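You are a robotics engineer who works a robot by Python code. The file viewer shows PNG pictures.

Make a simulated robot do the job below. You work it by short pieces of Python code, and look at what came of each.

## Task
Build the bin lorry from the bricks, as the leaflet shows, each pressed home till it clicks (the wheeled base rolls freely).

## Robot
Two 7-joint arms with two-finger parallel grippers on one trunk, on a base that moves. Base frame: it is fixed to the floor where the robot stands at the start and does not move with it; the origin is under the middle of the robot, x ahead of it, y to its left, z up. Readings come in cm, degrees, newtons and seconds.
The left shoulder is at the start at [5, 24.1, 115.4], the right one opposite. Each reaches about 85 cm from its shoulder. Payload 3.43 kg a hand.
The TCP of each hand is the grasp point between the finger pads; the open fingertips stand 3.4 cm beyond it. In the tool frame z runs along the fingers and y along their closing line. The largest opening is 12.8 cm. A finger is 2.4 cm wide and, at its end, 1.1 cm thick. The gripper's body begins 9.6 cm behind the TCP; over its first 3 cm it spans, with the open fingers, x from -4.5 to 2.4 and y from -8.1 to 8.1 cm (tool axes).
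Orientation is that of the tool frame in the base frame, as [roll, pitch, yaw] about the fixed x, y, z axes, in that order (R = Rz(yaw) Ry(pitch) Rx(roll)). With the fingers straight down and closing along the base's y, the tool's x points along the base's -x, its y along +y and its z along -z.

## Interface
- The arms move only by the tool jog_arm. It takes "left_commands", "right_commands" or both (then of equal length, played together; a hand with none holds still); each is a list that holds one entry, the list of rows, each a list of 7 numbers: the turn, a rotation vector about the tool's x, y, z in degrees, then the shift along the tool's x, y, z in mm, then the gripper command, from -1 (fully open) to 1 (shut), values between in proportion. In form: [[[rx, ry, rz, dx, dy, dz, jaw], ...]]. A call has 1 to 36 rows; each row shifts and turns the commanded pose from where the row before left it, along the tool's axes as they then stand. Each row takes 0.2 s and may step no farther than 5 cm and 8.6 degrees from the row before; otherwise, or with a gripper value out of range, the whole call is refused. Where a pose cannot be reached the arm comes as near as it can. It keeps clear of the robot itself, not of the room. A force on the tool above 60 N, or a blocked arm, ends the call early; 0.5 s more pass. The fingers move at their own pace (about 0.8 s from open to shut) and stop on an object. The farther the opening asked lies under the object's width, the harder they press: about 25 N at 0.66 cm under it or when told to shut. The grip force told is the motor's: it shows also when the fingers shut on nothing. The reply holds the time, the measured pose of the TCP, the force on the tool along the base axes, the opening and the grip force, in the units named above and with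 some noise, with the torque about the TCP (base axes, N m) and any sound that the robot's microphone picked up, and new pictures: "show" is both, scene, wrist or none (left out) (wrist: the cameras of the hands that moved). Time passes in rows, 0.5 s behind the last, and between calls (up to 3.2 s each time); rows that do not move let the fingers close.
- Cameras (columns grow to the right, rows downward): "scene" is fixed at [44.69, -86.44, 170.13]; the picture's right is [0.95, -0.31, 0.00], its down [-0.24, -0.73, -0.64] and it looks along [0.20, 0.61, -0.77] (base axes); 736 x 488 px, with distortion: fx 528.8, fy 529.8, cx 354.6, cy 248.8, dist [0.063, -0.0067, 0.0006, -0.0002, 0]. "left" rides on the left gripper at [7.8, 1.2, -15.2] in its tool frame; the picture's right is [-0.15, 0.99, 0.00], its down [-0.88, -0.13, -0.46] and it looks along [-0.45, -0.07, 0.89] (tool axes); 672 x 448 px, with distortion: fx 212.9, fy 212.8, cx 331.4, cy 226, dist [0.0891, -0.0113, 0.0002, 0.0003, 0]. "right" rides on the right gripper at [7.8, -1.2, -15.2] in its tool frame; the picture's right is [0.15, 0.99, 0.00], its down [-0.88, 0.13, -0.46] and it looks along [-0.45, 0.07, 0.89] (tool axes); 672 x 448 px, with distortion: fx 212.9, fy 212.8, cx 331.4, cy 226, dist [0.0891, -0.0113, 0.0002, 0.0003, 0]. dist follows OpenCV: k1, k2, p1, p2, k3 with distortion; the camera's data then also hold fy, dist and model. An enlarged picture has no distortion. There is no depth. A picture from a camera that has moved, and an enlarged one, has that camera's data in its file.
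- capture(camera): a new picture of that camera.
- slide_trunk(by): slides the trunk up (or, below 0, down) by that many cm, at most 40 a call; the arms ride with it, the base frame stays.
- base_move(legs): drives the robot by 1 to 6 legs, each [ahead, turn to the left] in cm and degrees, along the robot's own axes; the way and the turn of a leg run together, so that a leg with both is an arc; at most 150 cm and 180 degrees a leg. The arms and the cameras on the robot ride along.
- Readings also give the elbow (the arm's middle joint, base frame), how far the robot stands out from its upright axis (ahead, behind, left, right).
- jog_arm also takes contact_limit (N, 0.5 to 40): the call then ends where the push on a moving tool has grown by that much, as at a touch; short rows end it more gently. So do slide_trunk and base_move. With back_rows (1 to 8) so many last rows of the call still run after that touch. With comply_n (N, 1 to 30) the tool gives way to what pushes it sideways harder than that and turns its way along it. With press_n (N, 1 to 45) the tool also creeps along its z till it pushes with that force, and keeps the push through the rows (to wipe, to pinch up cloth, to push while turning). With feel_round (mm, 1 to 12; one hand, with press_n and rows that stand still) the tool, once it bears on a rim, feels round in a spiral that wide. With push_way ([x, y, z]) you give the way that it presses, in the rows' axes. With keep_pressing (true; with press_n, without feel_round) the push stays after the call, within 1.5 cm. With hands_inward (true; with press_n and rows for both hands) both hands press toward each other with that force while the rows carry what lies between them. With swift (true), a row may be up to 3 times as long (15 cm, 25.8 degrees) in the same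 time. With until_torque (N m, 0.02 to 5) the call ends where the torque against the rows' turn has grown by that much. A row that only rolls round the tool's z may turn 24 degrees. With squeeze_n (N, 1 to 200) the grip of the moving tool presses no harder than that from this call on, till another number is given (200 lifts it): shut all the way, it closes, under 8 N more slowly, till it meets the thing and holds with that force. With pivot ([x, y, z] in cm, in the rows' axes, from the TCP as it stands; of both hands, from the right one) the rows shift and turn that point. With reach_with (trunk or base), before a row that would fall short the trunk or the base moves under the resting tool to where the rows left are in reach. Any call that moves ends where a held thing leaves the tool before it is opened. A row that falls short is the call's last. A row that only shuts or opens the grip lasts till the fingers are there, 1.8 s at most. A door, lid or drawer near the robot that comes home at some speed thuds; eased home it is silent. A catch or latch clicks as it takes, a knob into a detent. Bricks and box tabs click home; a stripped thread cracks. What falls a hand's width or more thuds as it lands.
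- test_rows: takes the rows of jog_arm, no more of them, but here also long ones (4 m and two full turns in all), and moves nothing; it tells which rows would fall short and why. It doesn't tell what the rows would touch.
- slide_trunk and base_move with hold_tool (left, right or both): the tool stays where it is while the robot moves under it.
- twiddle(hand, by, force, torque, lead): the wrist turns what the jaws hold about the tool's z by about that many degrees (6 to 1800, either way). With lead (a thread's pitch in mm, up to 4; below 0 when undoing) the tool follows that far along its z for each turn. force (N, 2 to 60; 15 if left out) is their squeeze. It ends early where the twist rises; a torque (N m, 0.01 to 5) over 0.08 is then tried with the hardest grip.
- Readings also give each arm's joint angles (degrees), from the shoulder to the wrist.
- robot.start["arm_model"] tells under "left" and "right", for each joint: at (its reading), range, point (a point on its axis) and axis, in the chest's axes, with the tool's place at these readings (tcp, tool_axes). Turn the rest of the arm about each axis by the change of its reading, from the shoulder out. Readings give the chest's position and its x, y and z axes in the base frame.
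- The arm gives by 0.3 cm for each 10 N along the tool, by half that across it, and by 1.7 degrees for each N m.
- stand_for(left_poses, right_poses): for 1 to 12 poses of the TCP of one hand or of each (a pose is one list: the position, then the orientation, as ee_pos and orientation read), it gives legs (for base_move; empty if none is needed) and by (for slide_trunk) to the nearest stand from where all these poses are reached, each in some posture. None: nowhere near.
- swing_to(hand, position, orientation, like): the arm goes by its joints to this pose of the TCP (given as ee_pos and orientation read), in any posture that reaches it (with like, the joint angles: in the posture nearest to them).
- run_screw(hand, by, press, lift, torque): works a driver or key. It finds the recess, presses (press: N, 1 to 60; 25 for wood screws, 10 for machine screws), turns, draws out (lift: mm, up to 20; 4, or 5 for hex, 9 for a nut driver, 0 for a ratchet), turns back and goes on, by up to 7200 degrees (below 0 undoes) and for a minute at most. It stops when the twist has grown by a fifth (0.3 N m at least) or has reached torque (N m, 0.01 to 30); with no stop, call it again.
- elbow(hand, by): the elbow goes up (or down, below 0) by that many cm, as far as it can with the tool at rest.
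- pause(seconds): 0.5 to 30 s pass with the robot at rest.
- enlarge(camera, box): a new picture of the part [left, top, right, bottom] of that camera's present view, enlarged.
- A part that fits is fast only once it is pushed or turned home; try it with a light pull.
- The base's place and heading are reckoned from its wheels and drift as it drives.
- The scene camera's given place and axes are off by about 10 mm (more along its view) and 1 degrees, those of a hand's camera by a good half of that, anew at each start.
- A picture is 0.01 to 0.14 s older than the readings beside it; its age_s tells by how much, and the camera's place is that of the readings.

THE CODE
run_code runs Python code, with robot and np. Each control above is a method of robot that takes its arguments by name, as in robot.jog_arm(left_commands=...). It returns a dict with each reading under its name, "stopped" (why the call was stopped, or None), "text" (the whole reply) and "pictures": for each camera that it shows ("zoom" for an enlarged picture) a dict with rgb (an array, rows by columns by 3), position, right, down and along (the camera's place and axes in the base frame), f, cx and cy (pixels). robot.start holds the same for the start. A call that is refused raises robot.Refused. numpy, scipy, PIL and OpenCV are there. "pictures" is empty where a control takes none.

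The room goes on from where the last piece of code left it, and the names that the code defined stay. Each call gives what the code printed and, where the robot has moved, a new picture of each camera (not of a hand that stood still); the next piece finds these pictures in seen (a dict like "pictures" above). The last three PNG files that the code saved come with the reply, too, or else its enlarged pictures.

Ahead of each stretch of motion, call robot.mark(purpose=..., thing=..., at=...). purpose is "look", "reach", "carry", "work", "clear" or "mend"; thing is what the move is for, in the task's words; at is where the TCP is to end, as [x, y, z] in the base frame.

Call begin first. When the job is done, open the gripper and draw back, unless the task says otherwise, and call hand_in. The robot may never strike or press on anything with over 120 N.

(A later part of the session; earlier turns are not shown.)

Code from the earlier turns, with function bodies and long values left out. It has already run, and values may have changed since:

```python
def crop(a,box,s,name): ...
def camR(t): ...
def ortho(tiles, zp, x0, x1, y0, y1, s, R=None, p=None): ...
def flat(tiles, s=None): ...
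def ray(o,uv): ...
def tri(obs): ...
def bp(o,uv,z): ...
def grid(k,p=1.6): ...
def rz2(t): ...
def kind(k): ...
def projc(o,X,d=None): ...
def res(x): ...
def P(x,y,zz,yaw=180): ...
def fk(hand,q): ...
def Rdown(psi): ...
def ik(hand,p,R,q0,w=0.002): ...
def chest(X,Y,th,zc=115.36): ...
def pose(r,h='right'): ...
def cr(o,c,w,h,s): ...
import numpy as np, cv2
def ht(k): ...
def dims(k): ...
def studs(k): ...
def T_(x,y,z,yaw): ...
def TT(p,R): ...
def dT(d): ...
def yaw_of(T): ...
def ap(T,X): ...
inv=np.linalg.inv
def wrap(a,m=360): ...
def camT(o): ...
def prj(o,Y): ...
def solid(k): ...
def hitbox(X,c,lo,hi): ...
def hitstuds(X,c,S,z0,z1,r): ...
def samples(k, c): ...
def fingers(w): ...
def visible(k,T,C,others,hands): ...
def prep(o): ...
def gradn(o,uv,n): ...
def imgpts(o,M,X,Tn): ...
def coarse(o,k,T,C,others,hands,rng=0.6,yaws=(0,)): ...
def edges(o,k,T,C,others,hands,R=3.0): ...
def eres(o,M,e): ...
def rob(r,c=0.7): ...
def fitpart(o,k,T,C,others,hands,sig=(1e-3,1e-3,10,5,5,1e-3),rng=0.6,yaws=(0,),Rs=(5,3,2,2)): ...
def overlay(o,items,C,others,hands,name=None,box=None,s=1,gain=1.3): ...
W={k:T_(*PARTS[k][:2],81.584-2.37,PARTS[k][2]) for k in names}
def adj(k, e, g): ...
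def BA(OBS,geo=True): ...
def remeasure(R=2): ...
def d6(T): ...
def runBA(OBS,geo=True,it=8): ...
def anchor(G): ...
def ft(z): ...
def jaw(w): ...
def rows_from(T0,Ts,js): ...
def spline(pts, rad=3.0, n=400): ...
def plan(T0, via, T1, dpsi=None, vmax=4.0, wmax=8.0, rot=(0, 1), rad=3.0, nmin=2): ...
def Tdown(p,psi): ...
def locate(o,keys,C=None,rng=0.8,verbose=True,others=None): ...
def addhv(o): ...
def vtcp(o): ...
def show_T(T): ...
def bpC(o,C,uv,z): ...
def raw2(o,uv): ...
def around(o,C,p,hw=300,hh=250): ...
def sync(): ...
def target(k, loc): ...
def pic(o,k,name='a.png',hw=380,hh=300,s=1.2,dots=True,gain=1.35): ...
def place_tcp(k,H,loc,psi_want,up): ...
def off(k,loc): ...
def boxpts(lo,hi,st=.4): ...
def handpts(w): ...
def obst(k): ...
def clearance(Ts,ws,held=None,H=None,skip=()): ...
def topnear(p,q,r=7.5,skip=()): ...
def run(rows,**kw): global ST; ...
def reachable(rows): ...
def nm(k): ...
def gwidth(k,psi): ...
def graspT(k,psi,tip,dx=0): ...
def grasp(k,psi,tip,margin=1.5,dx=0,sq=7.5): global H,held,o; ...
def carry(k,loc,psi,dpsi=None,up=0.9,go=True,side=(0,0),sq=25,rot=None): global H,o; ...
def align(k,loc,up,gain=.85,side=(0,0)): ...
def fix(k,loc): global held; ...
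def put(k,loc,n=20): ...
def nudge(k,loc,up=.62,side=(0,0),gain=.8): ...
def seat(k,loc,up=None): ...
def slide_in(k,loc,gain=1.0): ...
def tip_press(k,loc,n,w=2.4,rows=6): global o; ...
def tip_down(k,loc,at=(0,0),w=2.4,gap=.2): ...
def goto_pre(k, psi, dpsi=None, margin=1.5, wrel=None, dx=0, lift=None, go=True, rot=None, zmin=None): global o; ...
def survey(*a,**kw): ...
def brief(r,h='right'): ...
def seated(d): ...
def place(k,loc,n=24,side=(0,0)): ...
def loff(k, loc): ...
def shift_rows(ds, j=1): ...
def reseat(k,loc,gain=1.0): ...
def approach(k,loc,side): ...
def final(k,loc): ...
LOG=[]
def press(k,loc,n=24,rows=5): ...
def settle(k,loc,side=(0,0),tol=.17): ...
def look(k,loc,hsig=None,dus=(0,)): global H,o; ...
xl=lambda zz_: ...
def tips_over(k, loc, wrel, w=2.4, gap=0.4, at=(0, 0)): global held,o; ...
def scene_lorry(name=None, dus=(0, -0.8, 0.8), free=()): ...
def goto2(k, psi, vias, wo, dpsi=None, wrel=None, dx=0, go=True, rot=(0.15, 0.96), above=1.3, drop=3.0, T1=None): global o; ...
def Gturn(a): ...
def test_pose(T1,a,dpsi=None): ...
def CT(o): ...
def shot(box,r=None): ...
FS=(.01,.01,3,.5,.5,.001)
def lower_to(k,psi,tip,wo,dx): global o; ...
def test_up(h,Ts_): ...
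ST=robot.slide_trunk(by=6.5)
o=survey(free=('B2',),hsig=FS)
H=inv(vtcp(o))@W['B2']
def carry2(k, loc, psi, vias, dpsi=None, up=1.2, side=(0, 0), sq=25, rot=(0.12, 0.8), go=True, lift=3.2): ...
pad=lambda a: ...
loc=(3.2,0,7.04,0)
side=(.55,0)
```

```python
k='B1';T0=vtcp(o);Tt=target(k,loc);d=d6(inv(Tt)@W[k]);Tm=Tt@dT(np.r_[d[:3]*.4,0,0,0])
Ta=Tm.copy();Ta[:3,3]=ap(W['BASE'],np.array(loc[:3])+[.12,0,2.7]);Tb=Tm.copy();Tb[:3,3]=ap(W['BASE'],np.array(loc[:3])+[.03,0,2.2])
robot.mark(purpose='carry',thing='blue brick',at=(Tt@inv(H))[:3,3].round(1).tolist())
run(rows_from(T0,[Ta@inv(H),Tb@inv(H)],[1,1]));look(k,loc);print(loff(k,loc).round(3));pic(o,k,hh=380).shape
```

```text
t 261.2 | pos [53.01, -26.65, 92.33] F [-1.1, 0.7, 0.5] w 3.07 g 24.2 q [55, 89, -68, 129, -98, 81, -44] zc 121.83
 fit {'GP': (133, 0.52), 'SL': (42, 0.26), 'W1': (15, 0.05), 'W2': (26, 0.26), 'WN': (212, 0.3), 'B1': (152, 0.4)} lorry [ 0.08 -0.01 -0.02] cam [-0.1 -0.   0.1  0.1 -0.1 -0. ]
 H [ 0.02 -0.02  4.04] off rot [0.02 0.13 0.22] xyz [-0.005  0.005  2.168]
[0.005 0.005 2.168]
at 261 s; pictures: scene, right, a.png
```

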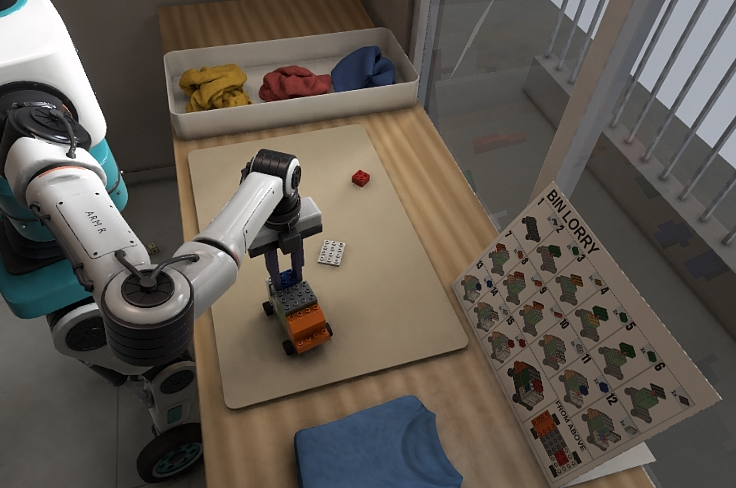

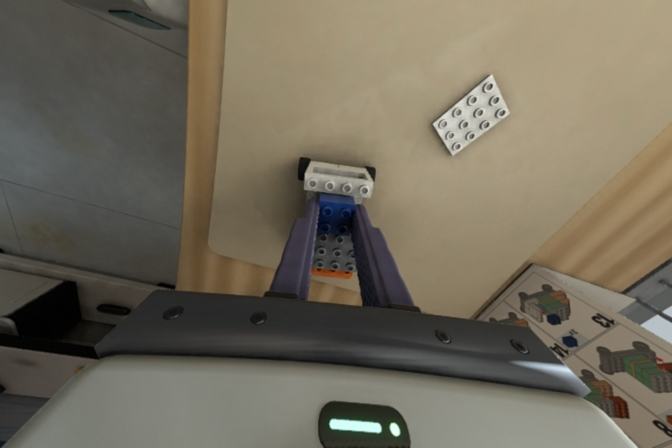

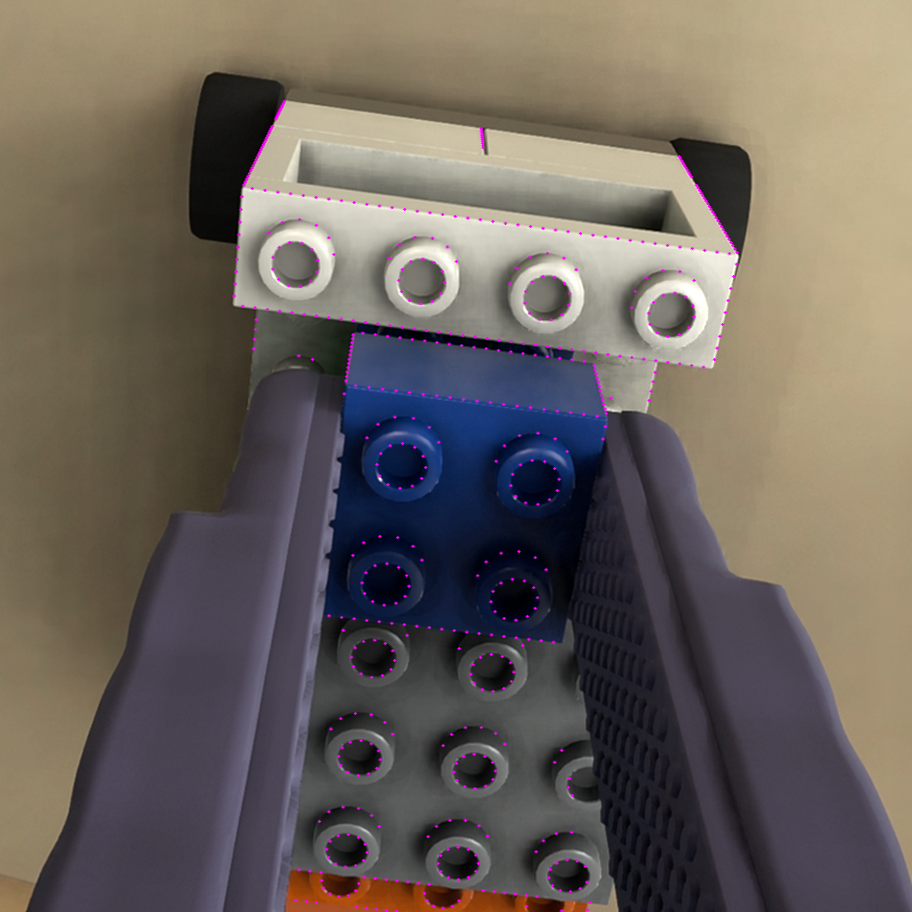

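```python
robot.mark(purpose='work',thing='blue brick',at=(Tt@inv(H))[:3,3].round(1).tolist())
run(shift_rows([[-.04,0,-.25],[-.02,0,-.4],[0,0,-.45],[0,0,-.45]]),contact_limit=3);d=look(k,loc);e=loff(k,loc);print(e.round(3))
if e[2]<.9 and ST['stopped'] is None:
    run(shift_rows([np.r_[0,-e[1]*.7,-max(e[2]-.5,.05)]]+[[0,0,-.15]]*4),contact_limit=3);d=look(k,loc)
    if seated(d): press(k,loc,18)
pic(o,k,hh=380).shape
```

```text
t 262.4 | pos [53.11, -26.77, 90.74] F [0.1, 1.0, -0.1] w 3.07 g 24.8 q [54, 88, -69, 129, -100, 79, -44] zc 121.83
 fit {'GP': (150, 0.54), 'SL': (37, 0.33), 'W1': (10, 0.08), 'W2': (20, 0.23), 'WN': (215, 0.32), 'B1': (100, 0.38)} lorry [-0.06 -0.12  0.02] cam [-0.1  0.1  0.   0.1 -0.2 -0.1]
 H [ 0.02 -0.01  4.04] off rot [0.02 0.16 0.16] xyz [-0.044 -0.005  0.697]
[-0.005  0.044  0.697]
t 263.8 | pos [52.96, -26.77, 90.49] F [0.0, 1.4, -0.1] w 3.07 g 24.6 q [53, 88, -69, 128, -101, 78, -44] zc 121.83
  >> stopped in row 4 (right hand): the force on the tool changed by as much as was asked; the commanded pose now lies on the row's line, as far along as t
 fit {'GP': (148, 0.56), 'SL': (34, 0.24), 'W1': (10, 0.07), 'W2': (20, 0.16), 'WN': (212, 0.32), 'B1': (100, 0.51)} lorry [0.1  0.05 0.  ] cam [-0.1  0.   0.1  0.2 -0.1 -0. ]
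 H [ 0.01 -0.01  4.04] off rot [-0.02  0.11  0.03] xyz [-0.009 -0.005  0.35 ]
t 264.9 | pos [53.18, -26.73, 90.19] F [-3.6, -0.5, 16.8] w 3.07 g 24.7 q [53, 88, -70, 128, -101, 78, -44] zc 121.87
  >> heard: click
 fit {'GP': (150, 0.51), 'SL': (32, 0.13), 'W1': (10, 0.11), 'W2': (20, 0.18), 'WN': (193, 0.27), 'B1': (97, 0.39)} lorry [-0.02 -0.01  0.  ] cam [-0.   0.1  0.1  0.1 -0.1 -0. ]
 H [ 0.02 -0.01  4.03] off rot [-0.08  0.08 -0.08] xyz [-0.006  0.007  0.032]
B1 is home
at 265 s; pictures: scene, right, a.png
```

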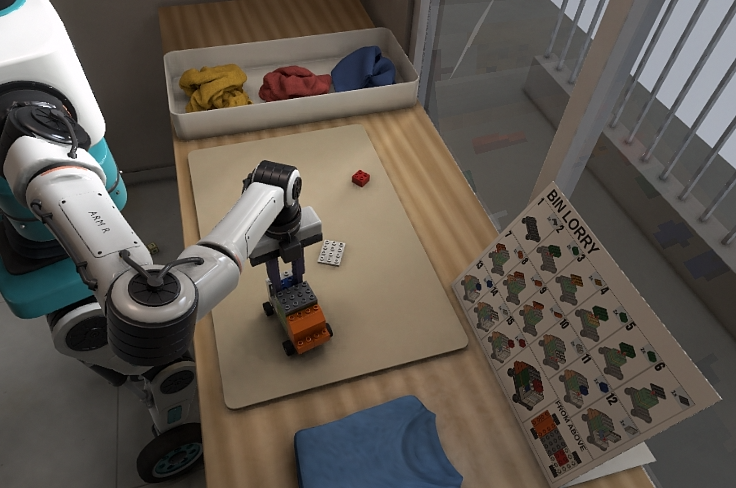

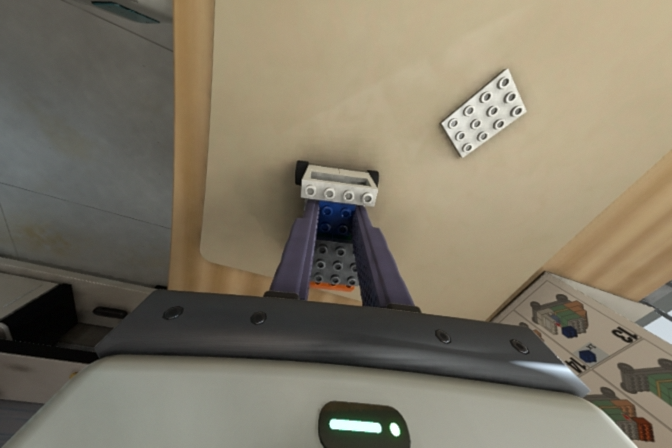

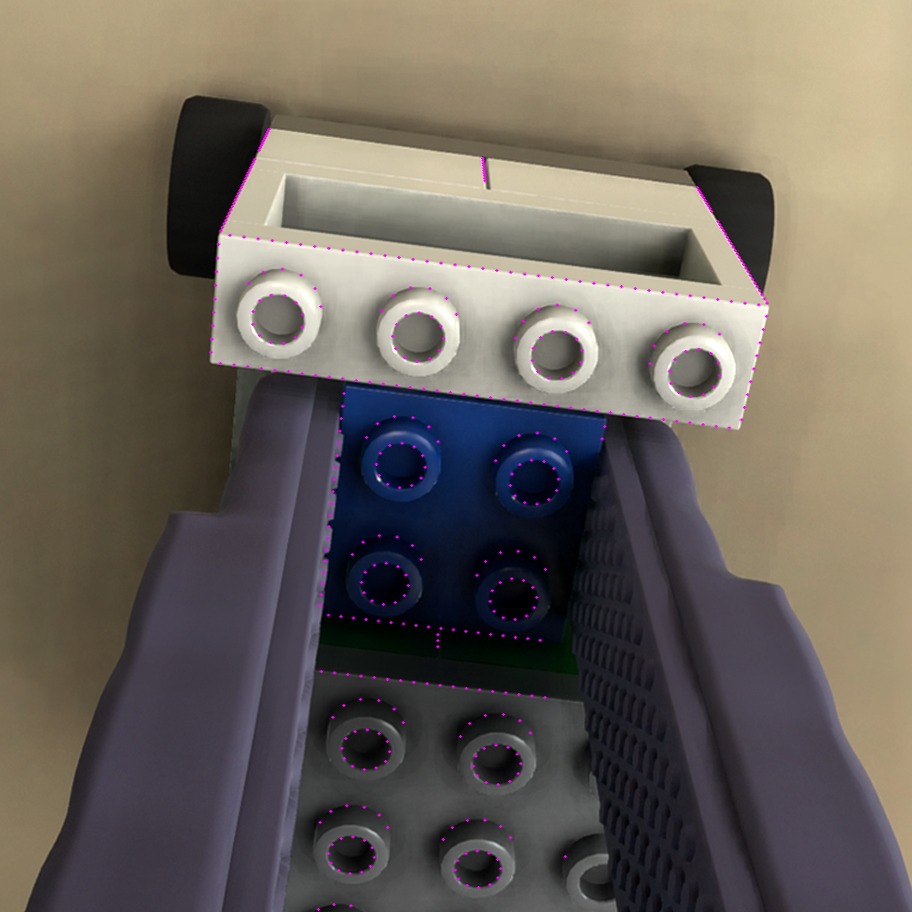

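```python
goto2('WP',150.3,[(3.2,0,14.2),(10,-7,11.5)],7.9,wrel=4.4,dx=.4,rot=(.2,.95),drop=3)
s_=scene_lorry()
grasp('WP',150.3,.19,dx=.4)
loc=(4.0,0,8.96,90);side=(.7,0)
carry2('WP',loc,101.5,[(11,-8,10.5),(5.4,0,12.4)],side=side,rot=(.15,.85),lift=6);pic(o,'WP',hh=380).shape
```

```text
clear [(0.36, 'G2'), (2.64, 'GP'), (3.75, 'GP'), (3.05, 'WN'), (2.09, 'WN'), (2.17, 'WN'), (4.04, 'WN'), (4.68, 'WP'), (2.64, 'WP'), (1.69, 'WP')]
t 267.9 | pos [64.67, -14.56, 84.76] F [-0.1, -0.3, -1.0] w 7.86 g 0.2 q [57, 52, -71, 98, -110, 86, -92] zc 121.78
 fit {'WP': (360, 0.36)} lorry [ 0.  0. -0.] cam [-0.1  0.   0.1 -0.   0.1  0. ]
part ([65.14, -14.77, 79.12], [-0.0, 0.0, 60.28])
 fit {'G4': (10, 0.51), 'G3': (10, 0.03), 'G1': (16, 0.14), 'GP': (340, 0.22), 'O2': (94, 0.24), 'O1': (135, 0.21), 'O4': (32, 0.3), 'SL': (180, 0.3), 'W2': (21, 0.24), 'WN': (111, 0.43), 'B1': (73, 0.52)} lorry [-0.08  0.06  0.  ] cam [ 0. -0. -0. -0.  0. -0.]
clear [(1.11, 'WP'), (0.72, 'WP'), (0.68, 'WP')]
t 270.4 | pos [64.72, -14.9, 82.8] F [1.0, -0.5, 0.3] w 6.36 g 6.3 q [55, 52, -72, 97, -112, 83, -92] zc 121.77
 fit {'WP': (320, 0.57)} lorry [ 0. -0.  0.] cam [-0.   0.1  0.1  0.   0.1 -0. ]
H ([-0.31, -0.01, 3.64], [-179.96, -0.2, 89.76]) tip 0.24
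clear [(5.94, 'BASE'), (6.44, 'BASE'), (5.61, 'WN'), (4.45, 'WN'), (2.72, 'WN'), (1.76, 'WN'), (2.05, 'WN'), (2.49, 'B1'), (1.4, 'GP'), (0.7, 'GP')]
t 272.9 | pos [52.73, -24.75, 92.7] F [0.6, -0.2, 0.6] w 6.3 g 24.6 q [53, 86, -64, 132, -100, 83, -40] zc 121.79
 fit {'GP': (325, 0.29), 'SL': (48, 0.29), 'W1': (11, 0.1), 'W2': (22, 0.13), 'WN': (27, 0.16), 'WP': (338, 0.38)} lorry [0.07 0.01 0.17] cam [ 0.   0.1  0.  -0.   0.  -0. ]
 H [-0.3  -0.01  3.63] off rot [-0.05 -0.2   0.37] xyz [0.047 0.801 1.075]
at 273 s; pictures: scene, right, a.png
```

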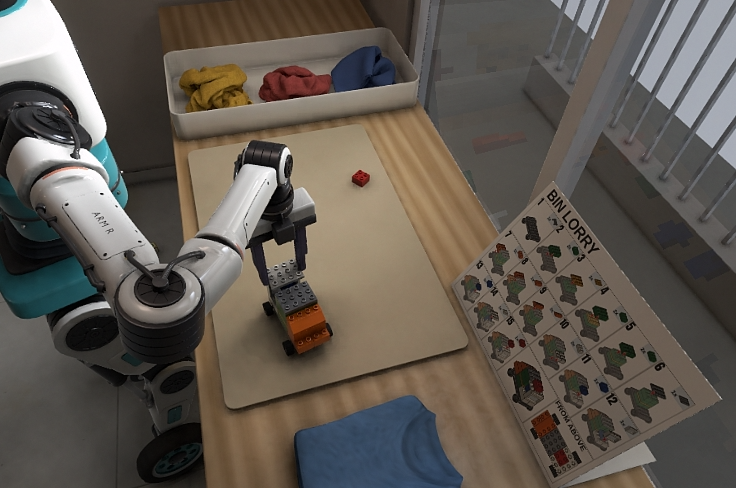

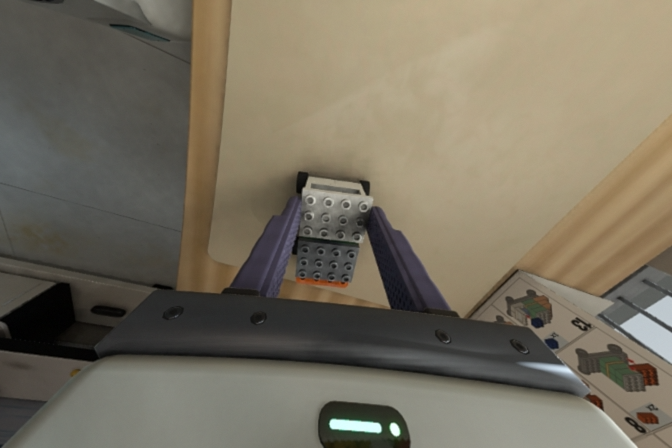

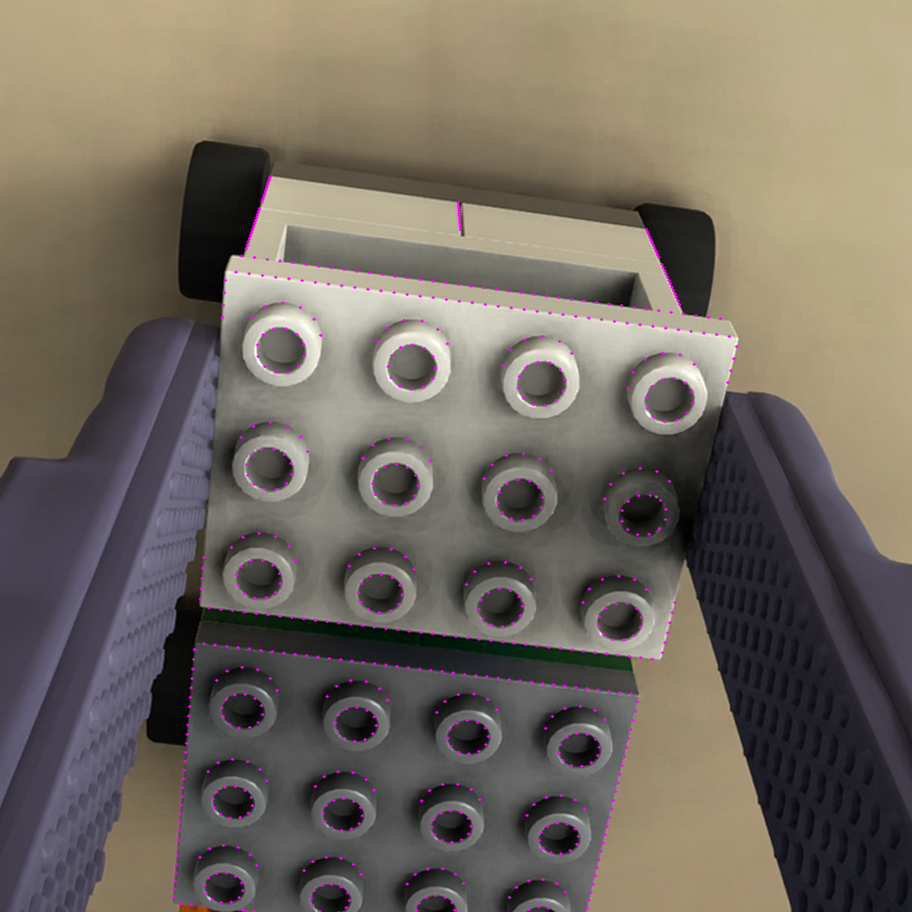

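```python
place('WP',loc,32,(.6,0));print(LOG[-3:]);pic(o,'WP',hh=380).shape
```

```text
t 273.6 | pos [52.86, -25.43, 92.38] F [-0.3, 0.0, -0.4] w 6.3 g 24.3 q [53, 87, -65, 131, -100, 82, -41] zc 121.79
 fit {'GP': (318, 0.39), 'SL': (51, 0.22), 'W1': (10, 0.06), 'W2': (20, 0.13), 'WN': (86, 0.28), 'WP': (345, 0.41)} lorry [-0.05 -0.04  0.05] cam [ 0. -0. -0.  0.  0. -0.]
 H [-0.31 -0.01  3.64] off rot [-0.19 -0.27 -0.13] xyz [0.051 0.107 0.738]
t 274.8 | pos [52.83, -25.58, 92.09] F [-0.9, 0.2, 0.8] w 6.3 g 24.9 q [52, 87, -65, 131, -100, 81, -41] zc 121.79
  >> stopped in row 4 (right hand): the force on the tool changed by as much as was asked; the commanded pose now lies on the row's line, as far along as t
 fit {'GP': (323, 0.32), 'SL': (50, 0.25), 'W1': (10, 0.08), 'W2': (20, 0.11), 'WN': (52, 0.11), 'WP': (344, 0.41)} lorry [ 0.03 -0.1  -0.11] cam [-0.   0.1  0.   0.   0.1 -0.1]
 H [-0.31 -0.01  3.65] off rot [-0.16 -0.28 -0.1 ] xyz [0.026 0.06  0.413]
t 276.9 | pos [52.83, -25.59, 92.08] F [-0.7, -0.3, -0.1] w 6.3 g 24.1 q [52, 87, -65, 131, -100, 81, -41] zc 121.79
  >> stopped in row 8 (right hand): the force on the tool changed by as much as was asked; the commanded pose now lies on the row's line, as far along as t
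 fit {'GP': (327, 0.32), 'SL': (50, 0.31), 'W1': (10, 0.03), 'W2': (20, 0.14), 'WN': (48, 0.08), 'WP': (343, 0.4)} lorry [-0.   -0.12  0.02] cam [ 0.1  0.1  0.  -0.  -0.1  0.2]
 H [-0.32 -0.01  3.65] off rot [-0.32 -0.17 -0.11] xyz [0.009 0.058 0.404]
not seated
[('WN', 'seat', array([-0.087, -0.011, -0.127]), array([-0.096, -0.01 , -0.212])), ('WP', 'n', array([ 0.192, -0.058,  0.66 ]), array([ 0.107, -0.051,  0.738])), ('WP', 'seat', array([-0.075,  0.036, -0.238]), array([-0.047,  0.025, -0.326]))]
at 277 s; pictures: scene, right, a.png
```

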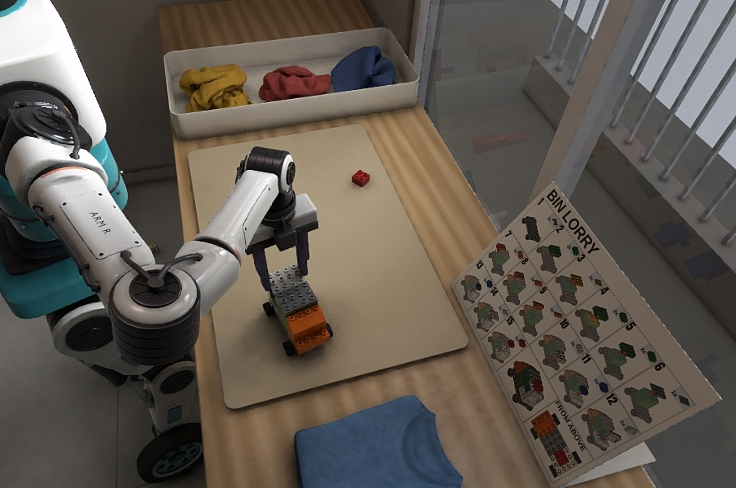

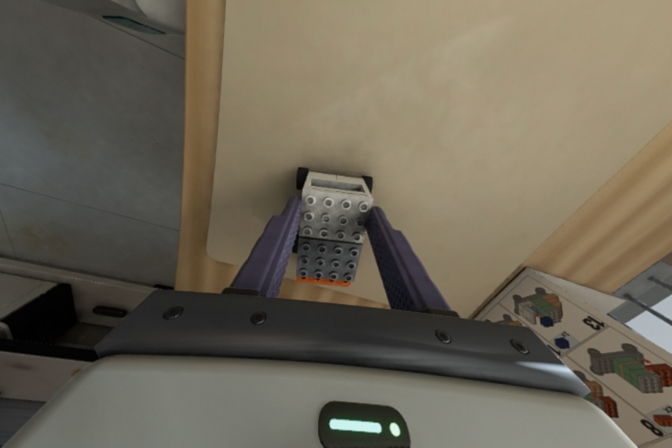

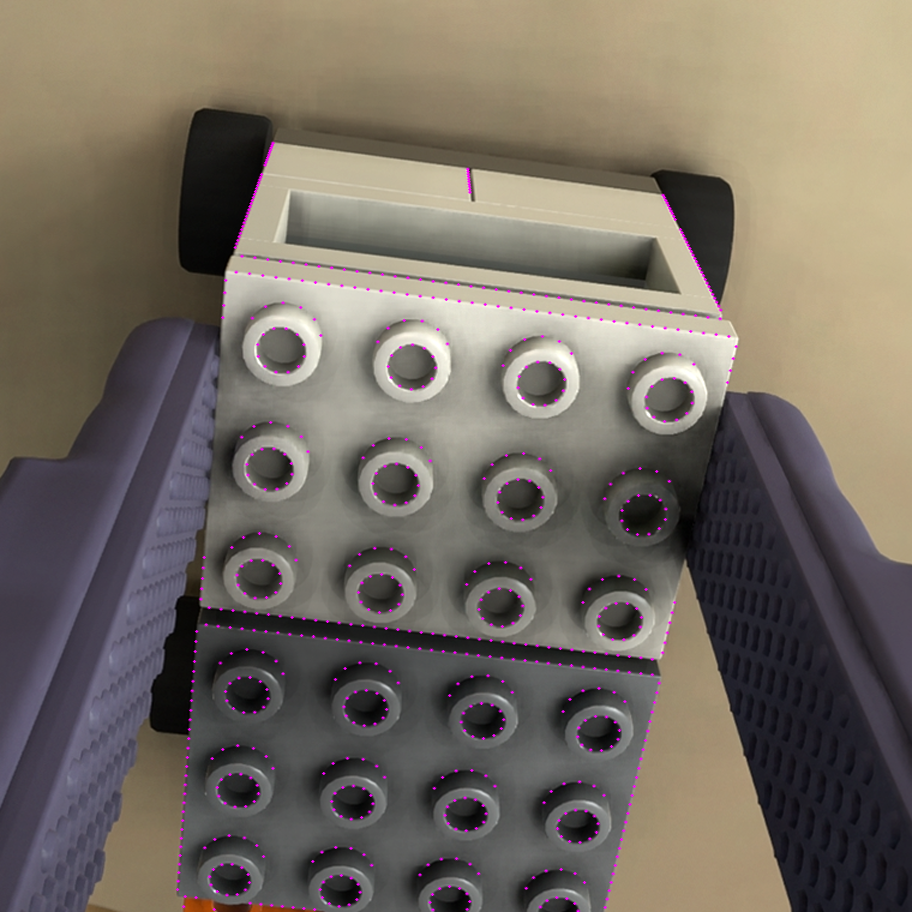

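```python
k='WP';e=loff(k,loc)
run(shift_rows([[0,0,.22],[-.13,-e[1],0],[0,0,-.12]]+[[0,0,-.1]]*5),contact_limit=3);d=look(k,loc)
if seated(d): press(k,loc,32)
pic(o,'WP',hh=380).shape
```

```text
t 278.9 | pos [52.8, -25.65, 91.92] F [0.4, -0.4, -0.1] w 6.3 g 24.4 q [52, 87, -65, 131, -100, 81, -41] zc 121.79
  >> stopped in row 8 (right hand): the force on the tool changed by as much as was asked; the commanded pose now lies on the row's line, as far along as t
 fit {'GP': (322, 0.3), 'SL': (50, 0.32), 'W1': (10, 0.09), 'W2': (20, 0.13), 'WN': (84, 0.12), 'WP': (305, 0.41)} lorry [-0.1  -0.02 -0.09] cam [-0.   0.1  0.   0.   0.1 -0.1]
 H [-0.32 -0.01  3.65] off rot [-0.36 -0.21  0.04] xyz [ 0.01  -0.036  0.321]
t 280.4 | pos [52.86, -25.62, 91.58] F [-4.9, -0.9, 31.0] w 6.3 g 24.6 q [51, 87, -65, 130, -101, 80, -41] zc 122.0
  >> heard: click
 fit {'GP': (325, 0.31), 'SL': (47, 0.3), 'W1': (10, 0.07), 'W2': (20, 0.14), 'WN': (46, 0.08), 'WP': (268, 0.36)} lorry [-0.11  0.19  0.11] cam [-0.   0.   0.   0.   0.  -0.1]
 H [-0.31 -0.01  3.63] off rot [-0.17 -0.23  0.1 ] xyz [ 0.012 -0.023 -0.008]
WP is home
at 280 s; pictures: scene, right, a.png
```

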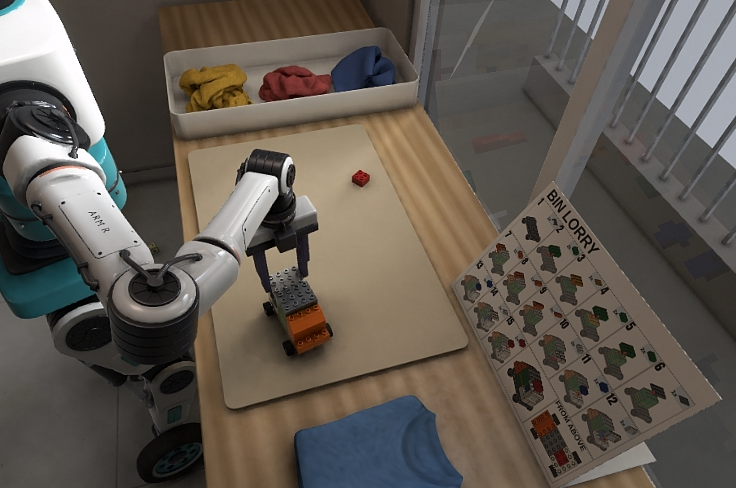

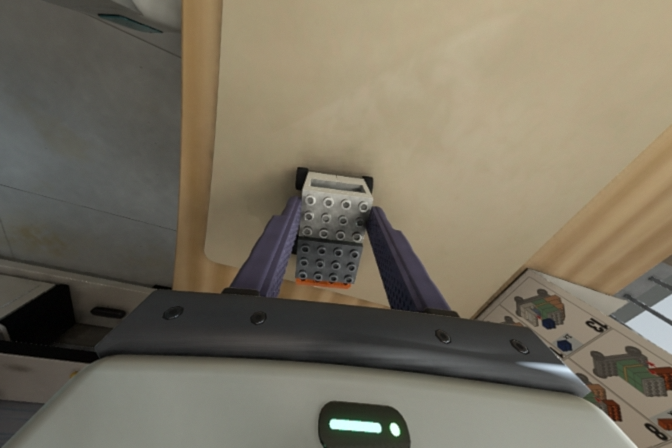

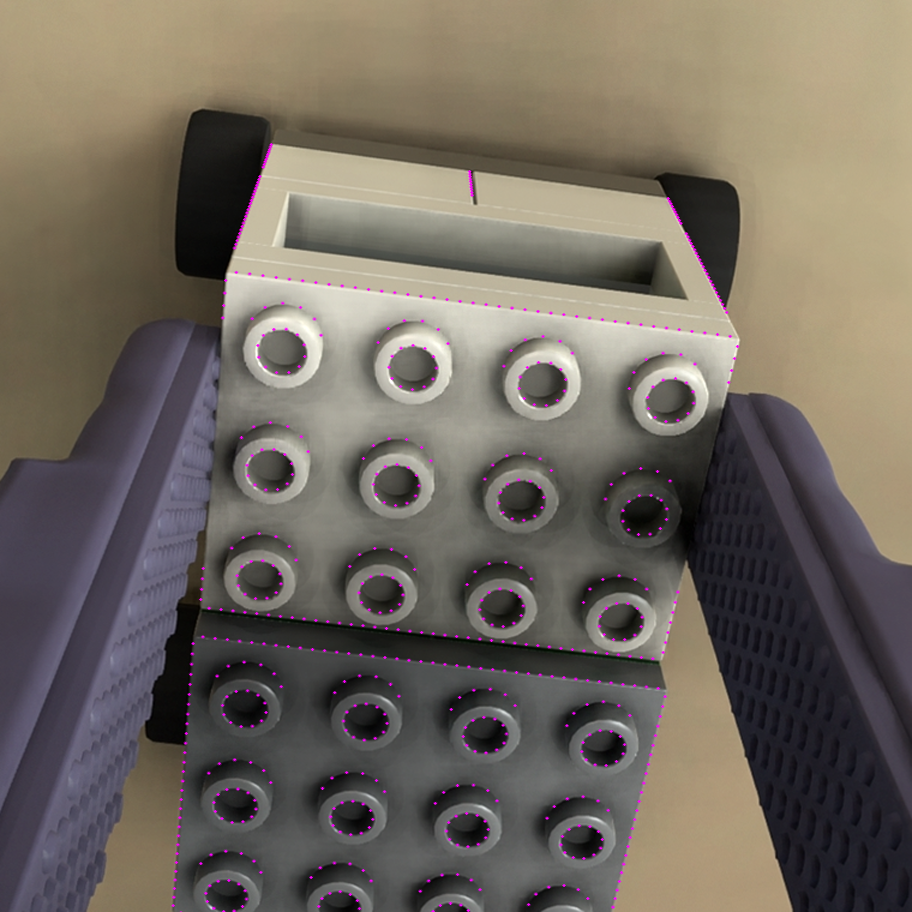

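```python
Tpre=graspT('RD',124.8,1.92+.45+1.6,.15);Tup=T_(0,0,9.5,0)@Tpre
rows=goto2('RD',124.8,[(4.4,0,13.2)],4.7,wrel=7.9,rot=(.15,.95),T1=Tup,drop=0,go=False)
assert reachable(rows+[[0,0,0,0,0,33,jaw(4.7)]])
robot.mark(purpose='reach',thing='red brick',at=Tpre[:3,3].round(1).tolist());run(rows)
print(ST['trunk travel left (down, up)'])
dz=ST['right_ee_pos'][2]-Tpre[2,3];print(dz);assert 8<dz<11
ST=robot.slide_trunk(by=-float(round(dz,1)));brief(ST)
o=survey(free=('RD',),hsig=FS,hrng=.7);print(show_T(W['RD']),show_T(vtcp(o)));pic(o,'RD').shape
```

```text
clear [(1.39, 'WP'), (3.12, 'WP'), (3.32, 'WP'), (4.51, 'WP'), (7.6, 'WP'), (10.91, 'WP'), (17.58, 'RD'), (14.88, 'RD'), (12.71, 'RD'), (11.38, 'RD'), (11.07, 'RD'), (11.09, 'RD'), (11.15, 'RD')]
t 284.0 | pos [78.38, 5.52, 95.9] F [0.4, 0.1, -0.1] w 4.68 g 0.0 q [83, 2, -70, 28, -110, 93, -85] zc 121.86
[-39.0, 1.1]
9.409791874579298
t 285.7 | pos [78.46, 5.43, 86.54] F [0.6, 0.6, -0.4] w 4.68 g 0.1 q [83, 2, -72, 29, -109, 93, -85] zc 112.6
 fit {'RD': (183, 0.41)} lorry [0. 0. 0.] cam [-0.1  0.   0.  -0.   0.  -0. ]
([78.62, 5.18, 79.12], [0.0, -0.0, 124.86]) ([78.48, 5.45, 86.55], [-179.69, -0.31, 124.91])
at 286 s; pictures: scene, right, left, a.png
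```

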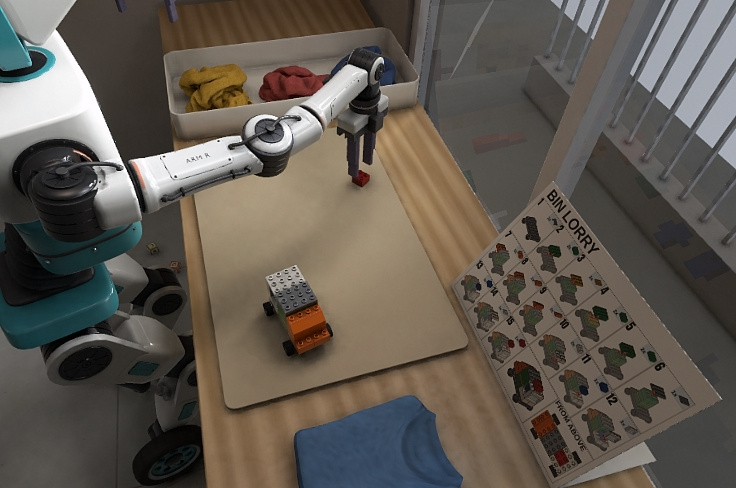

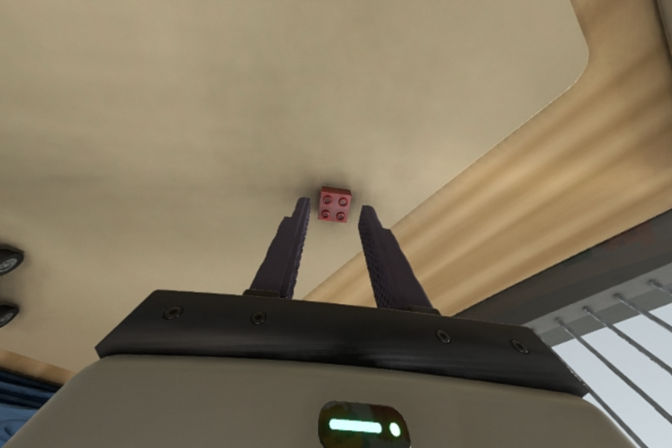

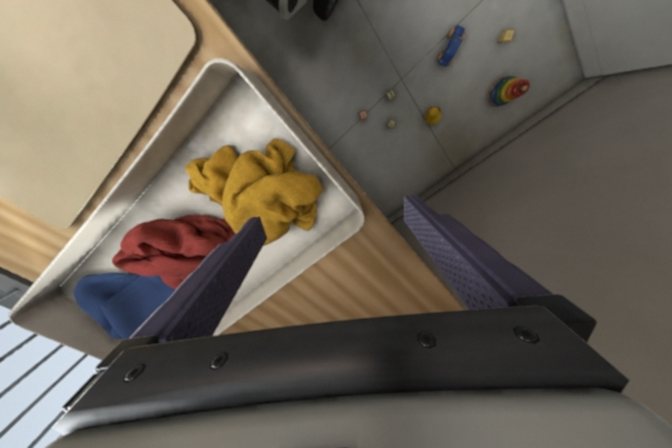

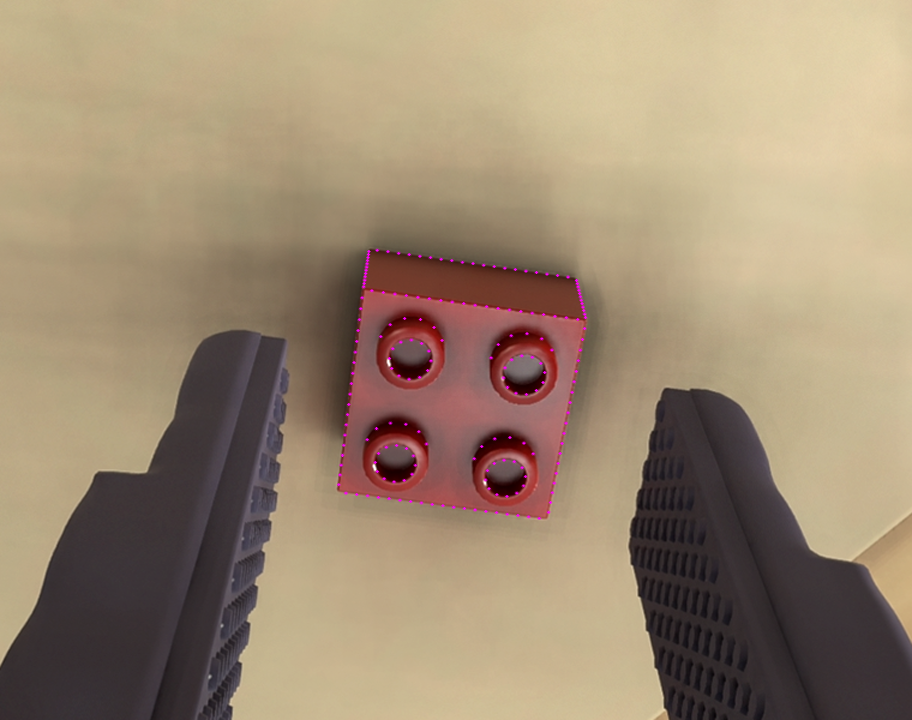

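```python
s_=scene_lorry('b.png')
grasp('RD',124.8,.9,dx=.15)
loc=(3.2,0,9.6,0);side=(.6,0)
carry2('RD',loc,101.5,[(15,-7,11.5),(4.2,0,12.8)],side=side,rot=(.1,.85),lift=np.array([-1,-.8,5]));pic(o,'RD',hh=380).shape
```

```text
fit {'G4': (10, 0.54), 'G3': (10, 0.1), 'G1': (16, 0.19), 'GP': (344, 0.19), 'O2': (95, 0.26), 'O1': (133, 0.23), 'O4': (32, 0.32), 'SL': (179, 0.32), 'W2': (33, 0.19), 'WN': (44, 0.14), 'WP': (301, 0.27)} lorry [-0.04  0.08 -0.22] cam [ 0.1  0.  -0.  -0.   0.   0. ]
clear [(1.41, 'RD'), (1.15, 'RD'), (0.7, 'RD'), (0.7, 'RD'), (0.7, 'RD')]
t 288.4 | pos [78.59, 5.35, 83.28] F [0.2, -1.1, 0.3] w 3.11 g 6.1 q [80, 2, -72, 28, -110, 89, -86] zc 112.59
 fit {'RD': (136, 0.45)} lorry [-0.  0.  0.] cam [-0.1  0.   0.  -0.   0.  -0. ]
H ([-0.14, -0.02, 4.15], [179.8, 0.07, -0.28]) tip 0.75
clear [(99, ''), (99, ''), (99, ''), (99, ''), (99, ''), (99, ''), (13.95, 'WN'), (10.86, 'WP'), (7.93, 'WP'), (5.01, 'WP'), (2.78, 'WP'), (2.46, 'WP'), (1.68, 'GP'), (0.75, 'WP')]
t 291.6 | pos [53.18, -25.81, 93.74] F [-0.2, 0.4, -0.2] w 3.05 g 24.4 q [80, 88, -68, 130, -83, 99, -42] zc 112.15
 fit {'GP': (149, 0.38), 'SL': (40, 0.28), 'W1': (10, 0.14), 'W2': (20, 0.11), 'WN': (46, 0.08), 'WP': (124, 0.21), 'RD': (150, 0.57)} lorry [ 0.03 -0.25  0.12] cam [-0.1  0.1  0.  -0.  -0.   0.1]
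 H [-0.12 -0.01  4.13] off rot [-0.23  0.3   0.14] xyz [ 0.725 -0.153  0.877]
at 292 s; pictures: scene, right, b.png, a.png
```

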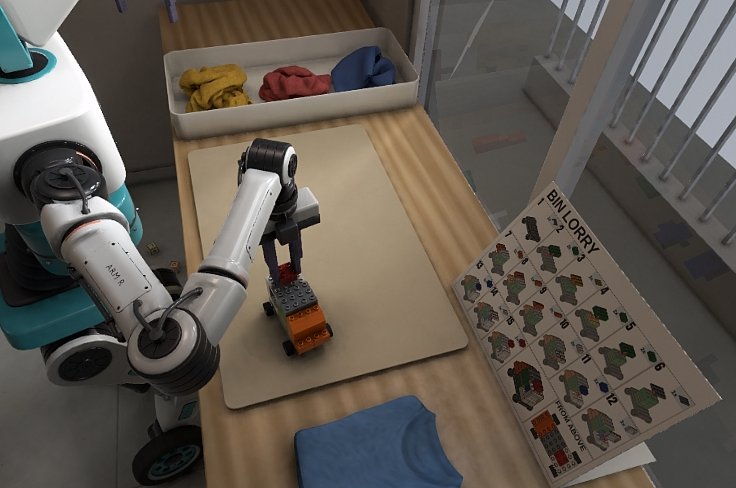

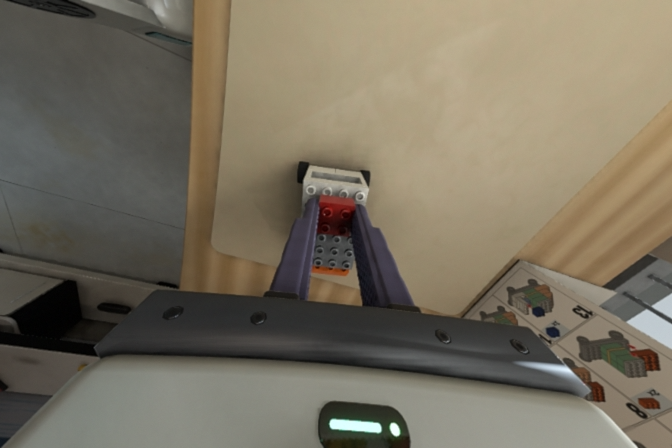

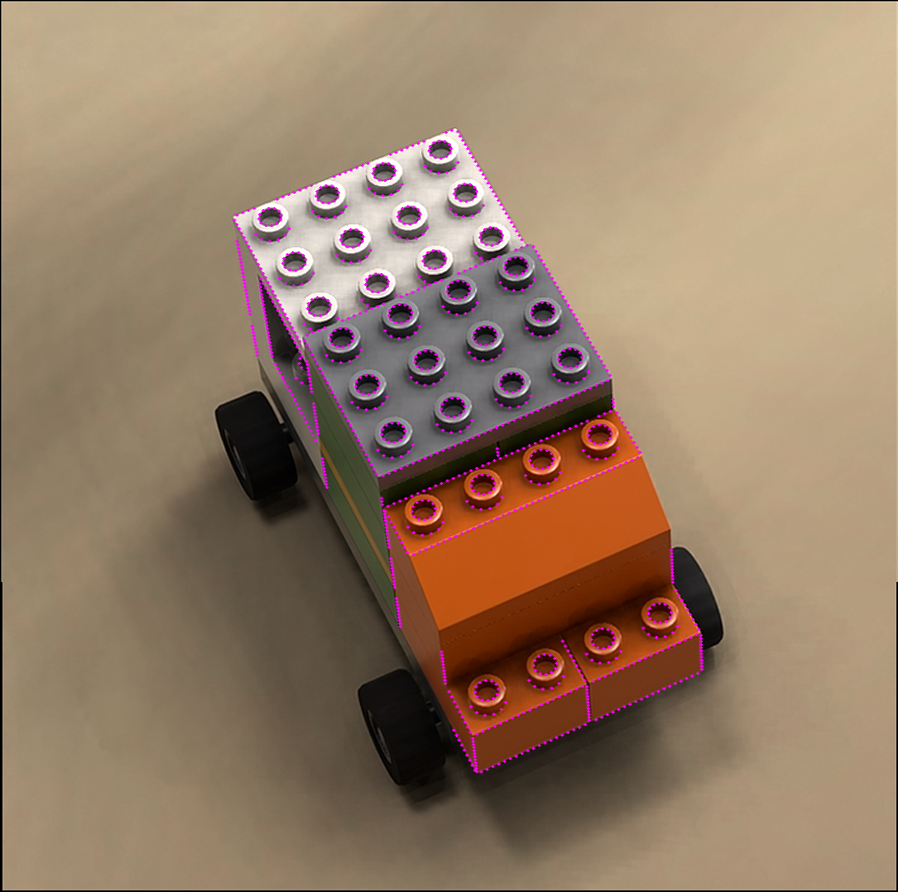

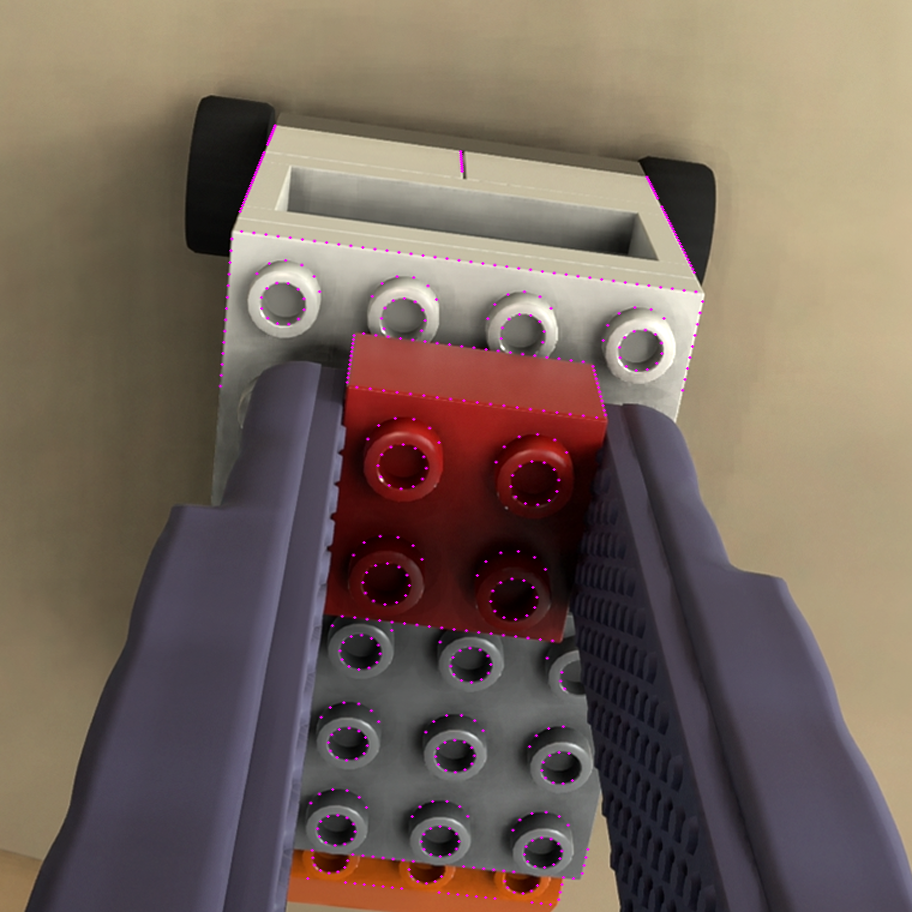

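```python
place('RD',loc,18,(.6,0));print(LOG[-3:]);pic(o,'RD',hh=380).shape
```

```text
t 292.3 | pos [53.06, -26.31, 93.62] F [-0.4, 0.2, -0.6] w 3.05 g 24.0 q [79, 89, -68, 130, -83, 99, -43] zc 112.15
 fit {'GP': (127, 0.42), 'SL': (43, 0.26), 'W1': (10, 0.17), 'W2': (20, 0.12), 'WN': (44, 0.1), 'WP': (135, 0.25), 'RD': (151, 0.57)} lorry [0.03 0.06 0.06] cam [-0.2  0.   0.  -0.   0.  -0. ]
 H [-0.12 -0.01  4.12] off rot [-0.23  0.46 -0.09] xyz [ 0.233 -0.06   0.784]
t 292.7 | pos [52.99, -26.49, 93.41] F [0.1, -0.1, -0.7] w 3.05 g 24.5 q [79, 89, -68, 130, -83, 98, -43] zc 112.15
 fit {'GP': (123, 0.49), 'SL': (43, 0.27), 'W1': (10, 0.16), 'W2': (20, 0.14), 'WN': (44, 0.09), 'WP': (138, 0.27), 'RD': (152, 0.49)} lorry [0.19 0.04 0.03] cam [-0.1 -0.  -0.  -0.  -0.   0. ]
 H [-0.12 -0.01  4.12] off rot [-0.21  0.63 -0.12] xyz [ 0.144 -0.016  0.686]
t 294.0 | pos [53.09, -26.55, 93.26] F [0.2, -0.4, 0.4] w 3.05 g 24.5 q [79, 89, -68, 130, -84, 98, -43] zc 112.15
  >> stopped in row 4 (right hand): the force on the tool changed by as much as was asked; the commanded pose now lies on the row's line, as far along as t
 fit {'GP': (123, 0.49), 'SL': (43, 0.36), 'W1': (10, 0.2), 'W2': (20, 0.17), 'WN': (44, 0.08), 'WP': (139, 0.3), 'RD': (151, 0.42)} lorry [-0.28  0.01 -0.  ] cam [-0.1 -0.  -0.   0.   0.  -0.1]
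 H [-0.13 -0.01  4.12] off rot [-0.19  0.75 -0.16] xyz [ 0.014 -0.06   0.415]
t 296.0 | pos [53.05, -26.61, 93.12] F [0.0, 0.6, 0.1] w 3.05 g 24.9 q [78, 89, -68, 130, -84, 98, -44] zc 112.15
  >> stopped in row 7 (right hand): the force on the tool changed by as much as was asked; the commanded pose now lies on the row's line, as far along as t
 fit {'GP': (121, 0.5), 'SL': (43, 0.22), 'W1': (10, 0.25), 'W2': (20, 0.14), 'WN': (44, 0.11), 'WP': (140, 0.29), 'RD': (150, 0.39)} lorry [0.06 0.06 0.03] cam [-0.1  0.1  0.  -0.   0.  -0. ]
 H [-0.13 -0.01  4.12] off rot [-0.2   0.81 -0.09] xyz [-0.016 -0.002  0.328]
t 297.2 | pos [53.06, -26.57, 92.77] F [-1.8, -0.1, 18.8] w 3.05 g 24.4 q [78, 90, -69, 130, -84, 97, -44] zc 112.29
  >> heard: click
 fit {'GP': (127, 0.46), 'SL': (41, 0.35), 'W1': (10, 0.22), 'W2': (20, 0.11), 'WN': (44, 0.08), 'WP': (136, 0.33), 'RD': (131, 0.42)} lorry [ 0.03 -0.01 -0.06] cam [-0.   0.   0.  -0.  -0.   0.1]
 H [-0.12 -0.02  4.1 ] off rot [-0.1   0.51 -0.29] xyz [-0.006  0.004  0.014]
RD is home
[('RD', 'n', array([ 0.068, -0.111,  0.659]), array([ 0.233, -0.06 ,  0.784])), ('RD', array([-0.186,  0.048, -0.1  ]), array([-0.089,  0.043, -0.098])), ('RD', 'seat', array([-0.101,  0.011, -0.186]), array([-0.13 , -0.044, -0.272]))]
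at 297 s; pictures: scene, right, a.png
```

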